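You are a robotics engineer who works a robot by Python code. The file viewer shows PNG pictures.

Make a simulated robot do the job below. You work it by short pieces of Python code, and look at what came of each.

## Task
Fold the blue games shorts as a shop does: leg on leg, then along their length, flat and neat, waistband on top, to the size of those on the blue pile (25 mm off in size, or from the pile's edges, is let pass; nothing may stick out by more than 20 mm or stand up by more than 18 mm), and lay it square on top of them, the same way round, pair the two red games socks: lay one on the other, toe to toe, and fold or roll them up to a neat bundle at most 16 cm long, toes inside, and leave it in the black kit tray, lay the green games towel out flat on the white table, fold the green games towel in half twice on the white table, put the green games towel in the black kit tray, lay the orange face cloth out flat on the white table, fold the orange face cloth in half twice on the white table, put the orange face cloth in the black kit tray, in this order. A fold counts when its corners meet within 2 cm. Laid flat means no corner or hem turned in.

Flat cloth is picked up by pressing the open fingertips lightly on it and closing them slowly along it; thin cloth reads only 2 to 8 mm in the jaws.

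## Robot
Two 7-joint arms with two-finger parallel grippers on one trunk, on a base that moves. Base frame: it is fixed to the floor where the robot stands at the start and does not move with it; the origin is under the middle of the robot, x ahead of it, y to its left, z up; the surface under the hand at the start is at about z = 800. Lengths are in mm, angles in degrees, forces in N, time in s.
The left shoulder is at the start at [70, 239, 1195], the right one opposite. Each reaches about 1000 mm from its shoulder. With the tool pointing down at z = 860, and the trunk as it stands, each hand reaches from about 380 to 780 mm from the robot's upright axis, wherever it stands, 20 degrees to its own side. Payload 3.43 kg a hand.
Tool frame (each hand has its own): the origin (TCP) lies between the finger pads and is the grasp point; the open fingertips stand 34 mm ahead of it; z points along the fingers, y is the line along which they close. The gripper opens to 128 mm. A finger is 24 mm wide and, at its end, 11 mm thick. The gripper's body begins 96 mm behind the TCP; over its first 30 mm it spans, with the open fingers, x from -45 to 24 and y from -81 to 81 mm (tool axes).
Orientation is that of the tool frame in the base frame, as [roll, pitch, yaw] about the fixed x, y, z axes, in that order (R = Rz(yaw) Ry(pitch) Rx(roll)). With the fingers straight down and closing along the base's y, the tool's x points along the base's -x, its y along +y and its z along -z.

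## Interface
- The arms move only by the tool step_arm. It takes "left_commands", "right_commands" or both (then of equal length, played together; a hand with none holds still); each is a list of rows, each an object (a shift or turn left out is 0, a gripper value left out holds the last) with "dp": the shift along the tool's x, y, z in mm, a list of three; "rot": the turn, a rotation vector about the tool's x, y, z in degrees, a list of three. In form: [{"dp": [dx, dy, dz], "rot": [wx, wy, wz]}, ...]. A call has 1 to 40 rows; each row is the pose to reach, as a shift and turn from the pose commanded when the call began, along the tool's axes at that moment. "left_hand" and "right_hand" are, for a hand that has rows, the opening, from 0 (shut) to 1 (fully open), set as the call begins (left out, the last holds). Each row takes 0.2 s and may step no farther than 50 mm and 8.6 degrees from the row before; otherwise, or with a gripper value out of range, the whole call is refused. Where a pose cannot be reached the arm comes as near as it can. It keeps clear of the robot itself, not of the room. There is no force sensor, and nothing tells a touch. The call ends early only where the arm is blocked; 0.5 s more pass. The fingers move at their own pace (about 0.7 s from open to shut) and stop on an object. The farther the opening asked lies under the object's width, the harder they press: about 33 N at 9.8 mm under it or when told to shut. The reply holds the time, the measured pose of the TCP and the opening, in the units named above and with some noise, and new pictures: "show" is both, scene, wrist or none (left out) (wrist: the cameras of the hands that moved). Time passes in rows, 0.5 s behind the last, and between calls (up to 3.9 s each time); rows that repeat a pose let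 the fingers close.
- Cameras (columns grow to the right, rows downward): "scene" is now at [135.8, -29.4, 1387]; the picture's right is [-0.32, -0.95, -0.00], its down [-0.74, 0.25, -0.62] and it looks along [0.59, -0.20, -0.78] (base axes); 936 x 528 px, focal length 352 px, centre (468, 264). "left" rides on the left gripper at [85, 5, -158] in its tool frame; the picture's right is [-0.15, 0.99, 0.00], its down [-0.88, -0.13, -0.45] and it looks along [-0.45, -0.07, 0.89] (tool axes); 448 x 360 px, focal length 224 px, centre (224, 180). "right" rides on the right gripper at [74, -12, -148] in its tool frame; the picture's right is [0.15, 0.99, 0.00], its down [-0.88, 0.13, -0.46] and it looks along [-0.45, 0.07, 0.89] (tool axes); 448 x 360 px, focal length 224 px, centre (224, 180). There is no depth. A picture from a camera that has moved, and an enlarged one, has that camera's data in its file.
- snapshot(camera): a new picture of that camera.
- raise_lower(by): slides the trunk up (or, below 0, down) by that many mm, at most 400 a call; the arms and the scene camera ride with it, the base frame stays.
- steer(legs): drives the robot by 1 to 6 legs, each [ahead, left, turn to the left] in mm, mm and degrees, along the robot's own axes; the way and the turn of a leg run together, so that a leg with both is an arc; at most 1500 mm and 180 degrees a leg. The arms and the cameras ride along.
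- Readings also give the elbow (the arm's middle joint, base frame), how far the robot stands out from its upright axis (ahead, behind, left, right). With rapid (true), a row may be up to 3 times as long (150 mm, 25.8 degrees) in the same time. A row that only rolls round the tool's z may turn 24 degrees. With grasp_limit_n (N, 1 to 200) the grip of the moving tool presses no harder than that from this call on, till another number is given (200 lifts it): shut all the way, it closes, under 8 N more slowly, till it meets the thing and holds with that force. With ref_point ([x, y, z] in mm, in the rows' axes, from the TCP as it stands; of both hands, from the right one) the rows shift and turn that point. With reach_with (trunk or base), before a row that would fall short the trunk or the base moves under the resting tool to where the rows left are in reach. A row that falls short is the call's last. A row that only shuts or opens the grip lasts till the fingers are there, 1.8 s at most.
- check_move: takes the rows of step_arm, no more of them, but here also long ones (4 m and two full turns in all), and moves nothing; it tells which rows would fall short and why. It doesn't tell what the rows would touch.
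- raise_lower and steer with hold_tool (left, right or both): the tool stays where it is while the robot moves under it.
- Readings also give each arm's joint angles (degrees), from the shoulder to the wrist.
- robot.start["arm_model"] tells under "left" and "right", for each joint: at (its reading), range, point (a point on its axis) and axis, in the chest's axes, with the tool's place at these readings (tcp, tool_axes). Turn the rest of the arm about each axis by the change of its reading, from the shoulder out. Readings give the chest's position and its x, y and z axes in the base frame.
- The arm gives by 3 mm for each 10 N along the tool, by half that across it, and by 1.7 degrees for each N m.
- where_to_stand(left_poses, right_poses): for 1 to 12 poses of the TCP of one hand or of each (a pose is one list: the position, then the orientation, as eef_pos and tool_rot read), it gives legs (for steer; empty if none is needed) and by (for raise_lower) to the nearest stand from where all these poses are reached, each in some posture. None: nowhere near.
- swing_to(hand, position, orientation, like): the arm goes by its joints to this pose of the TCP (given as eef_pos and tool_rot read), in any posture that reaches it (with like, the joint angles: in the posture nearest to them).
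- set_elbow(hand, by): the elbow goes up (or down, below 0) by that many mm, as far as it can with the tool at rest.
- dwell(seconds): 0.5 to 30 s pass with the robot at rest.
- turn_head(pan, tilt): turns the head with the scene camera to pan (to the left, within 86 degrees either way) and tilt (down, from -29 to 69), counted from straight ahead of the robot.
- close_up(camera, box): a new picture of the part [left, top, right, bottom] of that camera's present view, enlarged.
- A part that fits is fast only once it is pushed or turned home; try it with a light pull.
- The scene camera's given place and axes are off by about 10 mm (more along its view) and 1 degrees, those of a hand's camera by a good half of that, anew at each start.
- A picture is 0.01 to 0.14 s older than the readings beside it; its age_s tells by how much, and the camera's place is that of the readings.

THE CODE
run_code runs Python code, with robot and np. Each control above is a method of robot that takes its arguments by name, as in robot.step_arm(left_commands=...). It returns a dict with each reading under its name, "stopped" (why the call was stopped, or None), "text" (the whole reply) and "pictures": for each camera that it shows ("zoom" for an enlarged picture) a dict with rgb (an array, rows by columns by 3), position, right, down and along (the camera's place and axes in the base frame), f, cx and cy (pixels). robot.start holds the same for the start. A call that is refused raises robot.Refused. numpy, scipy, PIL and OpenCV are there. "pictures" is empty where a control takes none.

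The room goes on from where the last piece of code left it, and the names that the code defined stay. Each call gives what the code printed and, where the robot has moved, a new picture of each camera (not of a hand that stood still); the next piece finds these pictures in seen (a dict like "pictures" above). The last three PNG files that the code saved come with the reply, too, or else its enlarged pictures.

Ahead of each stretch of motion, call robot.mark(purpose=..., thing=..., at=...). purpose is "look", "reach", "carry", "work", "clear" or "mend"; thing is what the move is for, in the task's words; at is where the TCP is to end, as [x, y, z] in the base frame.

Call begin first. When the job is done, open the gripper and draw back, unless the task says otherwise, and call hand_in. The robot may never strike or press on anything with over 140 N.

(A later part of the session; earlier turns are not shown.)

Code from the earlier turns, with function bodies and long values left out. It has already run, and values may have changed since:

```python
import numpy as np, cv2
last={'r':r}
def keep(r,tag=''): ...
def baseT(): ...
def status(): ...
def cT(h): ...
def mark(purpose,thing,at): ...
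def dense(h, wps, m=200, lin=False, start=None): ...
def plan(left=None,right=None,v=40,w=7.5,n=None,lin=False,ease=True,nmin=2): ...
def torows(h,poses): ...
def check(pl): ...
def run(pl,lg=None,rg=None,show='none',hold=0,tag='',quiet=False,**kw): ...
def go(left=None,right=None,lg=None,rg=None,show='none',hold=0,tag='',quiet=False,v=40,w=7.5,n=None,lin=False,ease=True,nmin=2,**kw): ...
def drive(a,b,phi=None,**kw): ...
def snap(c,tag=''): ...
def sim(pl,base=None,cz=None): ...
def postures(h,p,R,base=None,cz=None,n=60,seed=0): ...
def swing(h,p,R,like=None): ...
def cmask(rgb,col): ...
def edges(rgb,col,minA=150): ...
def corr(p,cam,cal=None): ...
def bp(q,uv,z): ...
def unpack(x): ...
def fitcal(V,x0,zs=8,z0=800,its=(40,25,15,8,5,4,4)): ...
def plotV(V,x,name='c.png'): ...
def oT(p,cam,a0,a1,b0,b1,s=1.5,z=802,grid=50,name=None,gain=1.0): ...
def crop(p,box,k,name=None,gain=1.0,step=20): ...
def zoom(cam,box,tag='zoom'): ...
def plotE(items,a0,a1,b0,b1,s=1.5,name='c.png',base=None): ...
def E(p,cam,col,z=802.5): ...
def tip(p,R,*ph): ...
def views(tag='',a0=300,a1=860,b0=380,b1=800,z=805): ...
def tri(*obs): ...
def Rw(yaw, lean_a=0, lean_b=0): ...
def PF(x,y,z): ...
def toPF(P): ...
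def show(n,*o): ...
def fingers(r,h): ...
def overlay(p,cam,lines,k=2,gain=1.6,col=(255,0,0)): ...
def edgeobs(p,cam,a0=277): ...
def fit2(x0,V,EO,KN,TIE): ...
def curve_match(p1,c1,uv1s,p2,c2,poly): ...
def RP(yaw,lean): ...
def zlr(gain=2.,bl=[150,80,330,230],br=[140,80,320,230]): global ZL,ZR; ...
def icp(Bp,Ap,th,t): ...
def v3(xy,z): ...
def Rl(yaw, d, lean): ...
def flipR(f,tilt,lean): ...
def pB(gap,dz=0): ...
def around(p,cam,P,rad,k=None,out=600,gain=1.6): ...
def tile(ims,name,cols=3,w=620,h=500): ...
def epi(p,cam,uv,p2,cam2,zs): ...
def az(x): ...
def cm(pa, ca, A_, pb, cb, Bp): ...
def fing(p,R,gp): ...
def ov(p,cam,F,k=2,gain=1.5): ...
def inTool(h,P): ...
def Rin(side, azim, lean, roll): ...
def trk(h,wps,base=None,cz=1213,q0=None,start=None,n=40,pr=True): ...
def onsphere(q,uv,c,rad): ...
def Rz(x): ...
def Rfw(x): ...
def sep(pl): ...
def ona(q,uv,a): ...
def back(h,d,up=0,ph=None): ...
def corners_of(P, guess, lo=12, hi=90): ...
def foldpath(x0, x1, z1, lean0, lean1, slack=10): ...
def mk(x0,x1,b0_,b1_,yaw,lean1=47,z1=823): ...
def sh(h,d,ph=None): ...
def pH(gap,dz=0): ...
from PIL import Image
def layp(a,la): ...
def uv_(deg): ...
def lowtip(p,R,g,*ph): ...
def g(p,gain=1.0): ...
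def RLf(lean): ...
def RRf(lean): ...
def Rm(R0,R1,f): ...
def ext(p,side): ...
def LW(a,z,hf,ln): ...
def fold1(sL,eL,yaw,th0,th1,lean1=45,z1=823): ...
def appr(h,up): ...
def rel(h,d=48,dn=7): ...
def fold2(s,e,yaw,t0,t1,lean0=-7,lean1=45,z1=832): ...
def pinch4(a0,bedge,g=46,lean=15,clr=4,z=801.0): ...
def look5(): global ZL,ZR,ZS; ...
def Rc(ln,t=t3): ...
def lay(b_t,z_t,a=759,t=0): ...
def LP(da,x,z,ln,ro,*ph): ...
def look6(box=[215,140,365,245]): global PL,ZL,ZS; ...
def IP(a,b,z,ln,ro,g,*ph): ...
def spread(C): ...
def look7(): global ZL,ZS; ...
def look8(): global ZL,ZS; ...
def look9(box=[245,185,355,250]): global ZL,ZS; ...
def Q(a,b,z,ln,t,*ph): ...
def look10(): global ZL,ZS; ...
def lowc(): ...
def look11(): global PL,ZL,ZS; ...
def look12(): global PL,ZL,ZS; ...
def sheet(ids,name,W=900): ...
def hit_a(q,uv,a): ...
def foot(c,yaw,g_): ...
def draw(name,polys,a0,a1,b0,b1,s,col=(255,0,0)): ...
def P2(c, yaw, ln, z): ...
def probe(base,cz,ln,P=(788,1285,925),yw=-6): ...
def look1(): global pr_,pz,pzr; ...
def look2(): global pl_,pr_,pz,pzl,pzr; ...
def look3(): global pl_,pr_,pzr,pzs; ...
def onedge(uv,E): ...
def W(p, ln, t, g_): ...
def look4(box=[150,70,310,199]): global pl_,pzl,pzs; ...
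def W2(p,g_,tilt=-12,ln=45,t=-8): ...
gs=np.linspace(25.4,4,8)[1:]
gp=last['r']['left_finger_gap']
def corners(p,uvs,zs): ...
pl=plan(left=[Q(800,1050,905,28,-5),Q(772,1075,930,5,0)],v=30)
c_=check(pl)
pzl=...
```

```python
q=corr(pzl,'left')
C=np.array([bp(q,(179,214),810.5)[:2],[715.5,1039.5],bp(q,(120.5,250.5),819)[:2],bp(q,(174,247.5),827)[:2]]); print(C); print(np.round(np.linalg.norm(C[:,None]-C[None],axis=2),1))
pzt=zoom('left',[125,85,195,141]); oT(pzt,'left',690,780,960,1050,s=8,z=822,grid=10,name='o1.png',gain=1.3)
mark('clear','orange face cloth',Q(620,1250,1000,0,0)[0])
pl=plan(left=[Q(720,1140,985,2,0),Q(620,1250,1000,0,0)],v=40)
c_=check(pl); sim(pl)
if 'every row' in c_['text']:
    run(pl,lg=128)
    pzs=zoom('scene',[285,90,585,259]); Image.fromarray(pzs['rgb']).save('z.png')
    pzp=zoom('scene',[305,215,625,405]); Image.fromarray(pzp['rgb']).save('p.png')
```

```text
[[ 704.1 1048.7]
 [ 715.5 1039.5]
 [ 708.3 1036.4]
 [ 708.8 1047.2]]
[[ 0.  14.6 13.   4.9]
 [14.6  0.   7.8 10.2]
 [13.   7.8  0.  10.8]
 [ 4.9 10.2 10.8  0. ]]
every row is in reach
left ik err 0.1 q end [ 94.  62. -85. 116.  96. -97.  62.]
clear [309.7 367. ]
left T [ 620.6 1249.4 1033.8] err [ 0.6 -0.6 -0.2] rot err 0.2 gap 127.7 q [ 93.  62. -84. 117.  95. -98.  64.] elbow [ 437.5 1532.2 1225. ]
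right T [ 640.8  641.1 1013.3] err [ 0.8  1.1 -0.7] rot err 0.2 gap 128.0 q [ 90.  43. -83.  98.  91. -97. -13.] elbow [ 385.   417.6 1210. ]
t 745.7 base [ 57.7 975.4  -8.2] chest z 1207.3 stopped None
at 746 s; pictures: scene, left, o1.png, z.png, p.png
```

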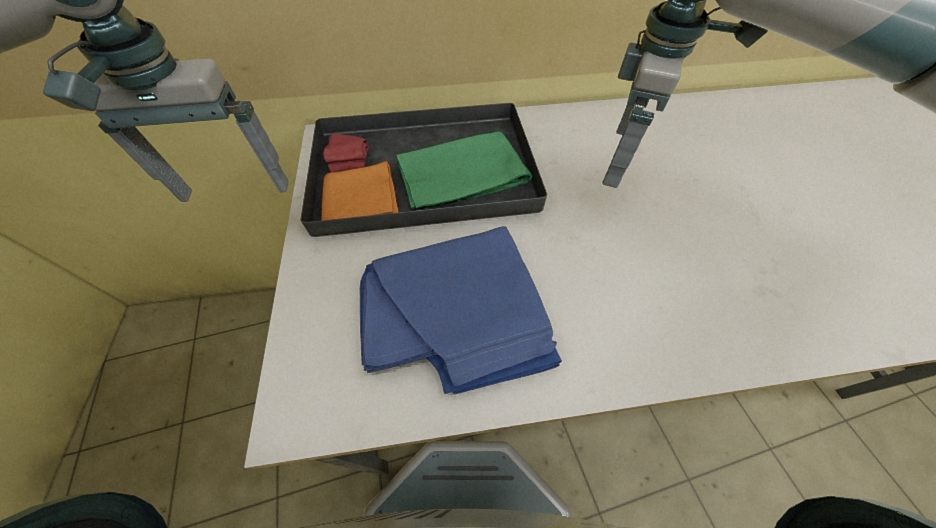

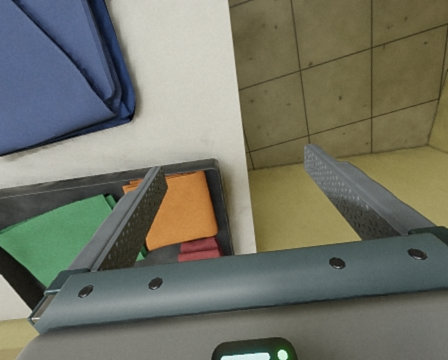

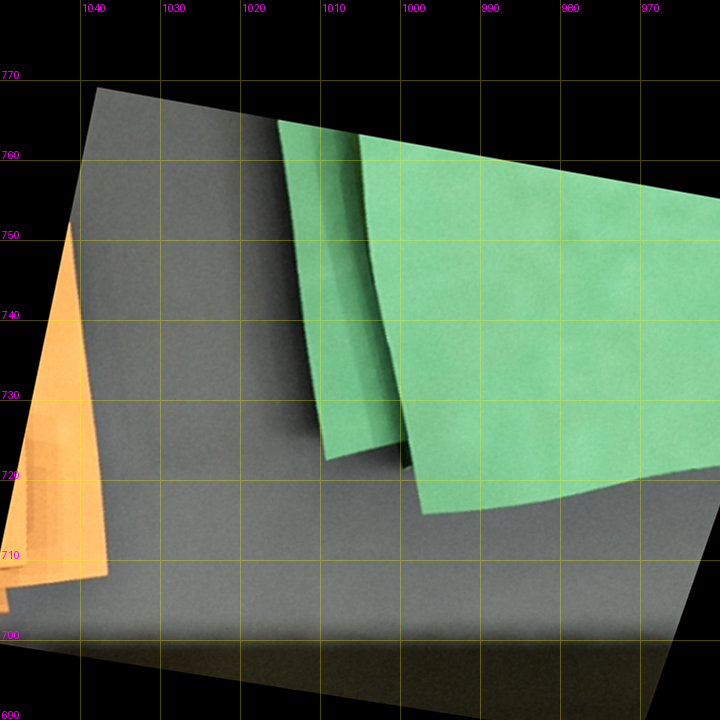

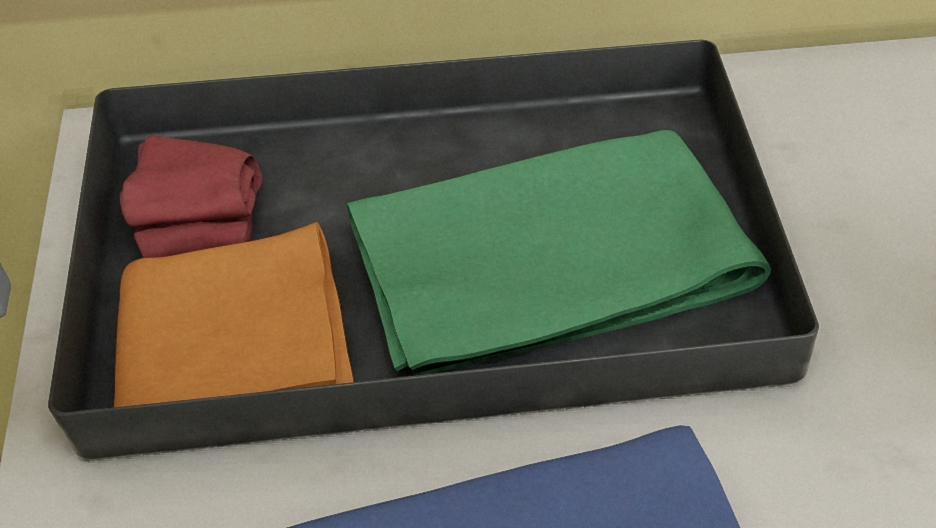

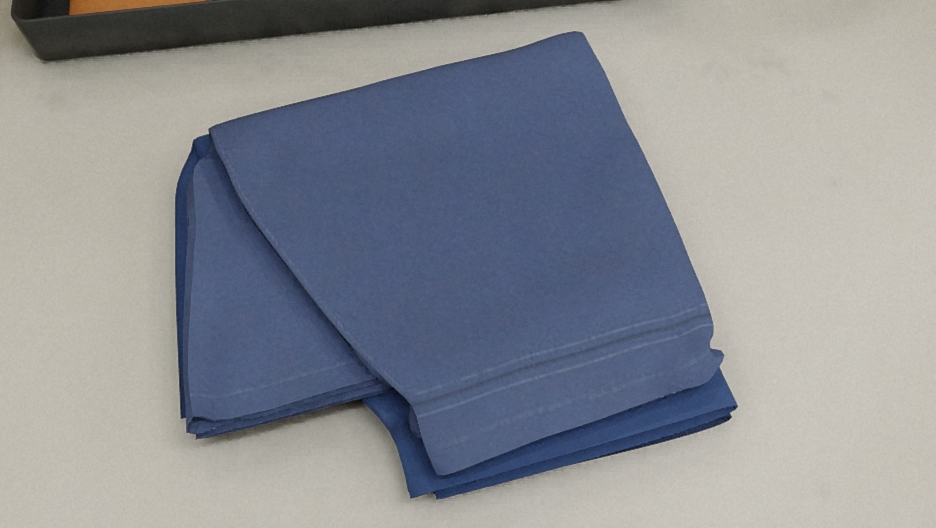

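Request:
hand_in()

```text
Handed in.
```

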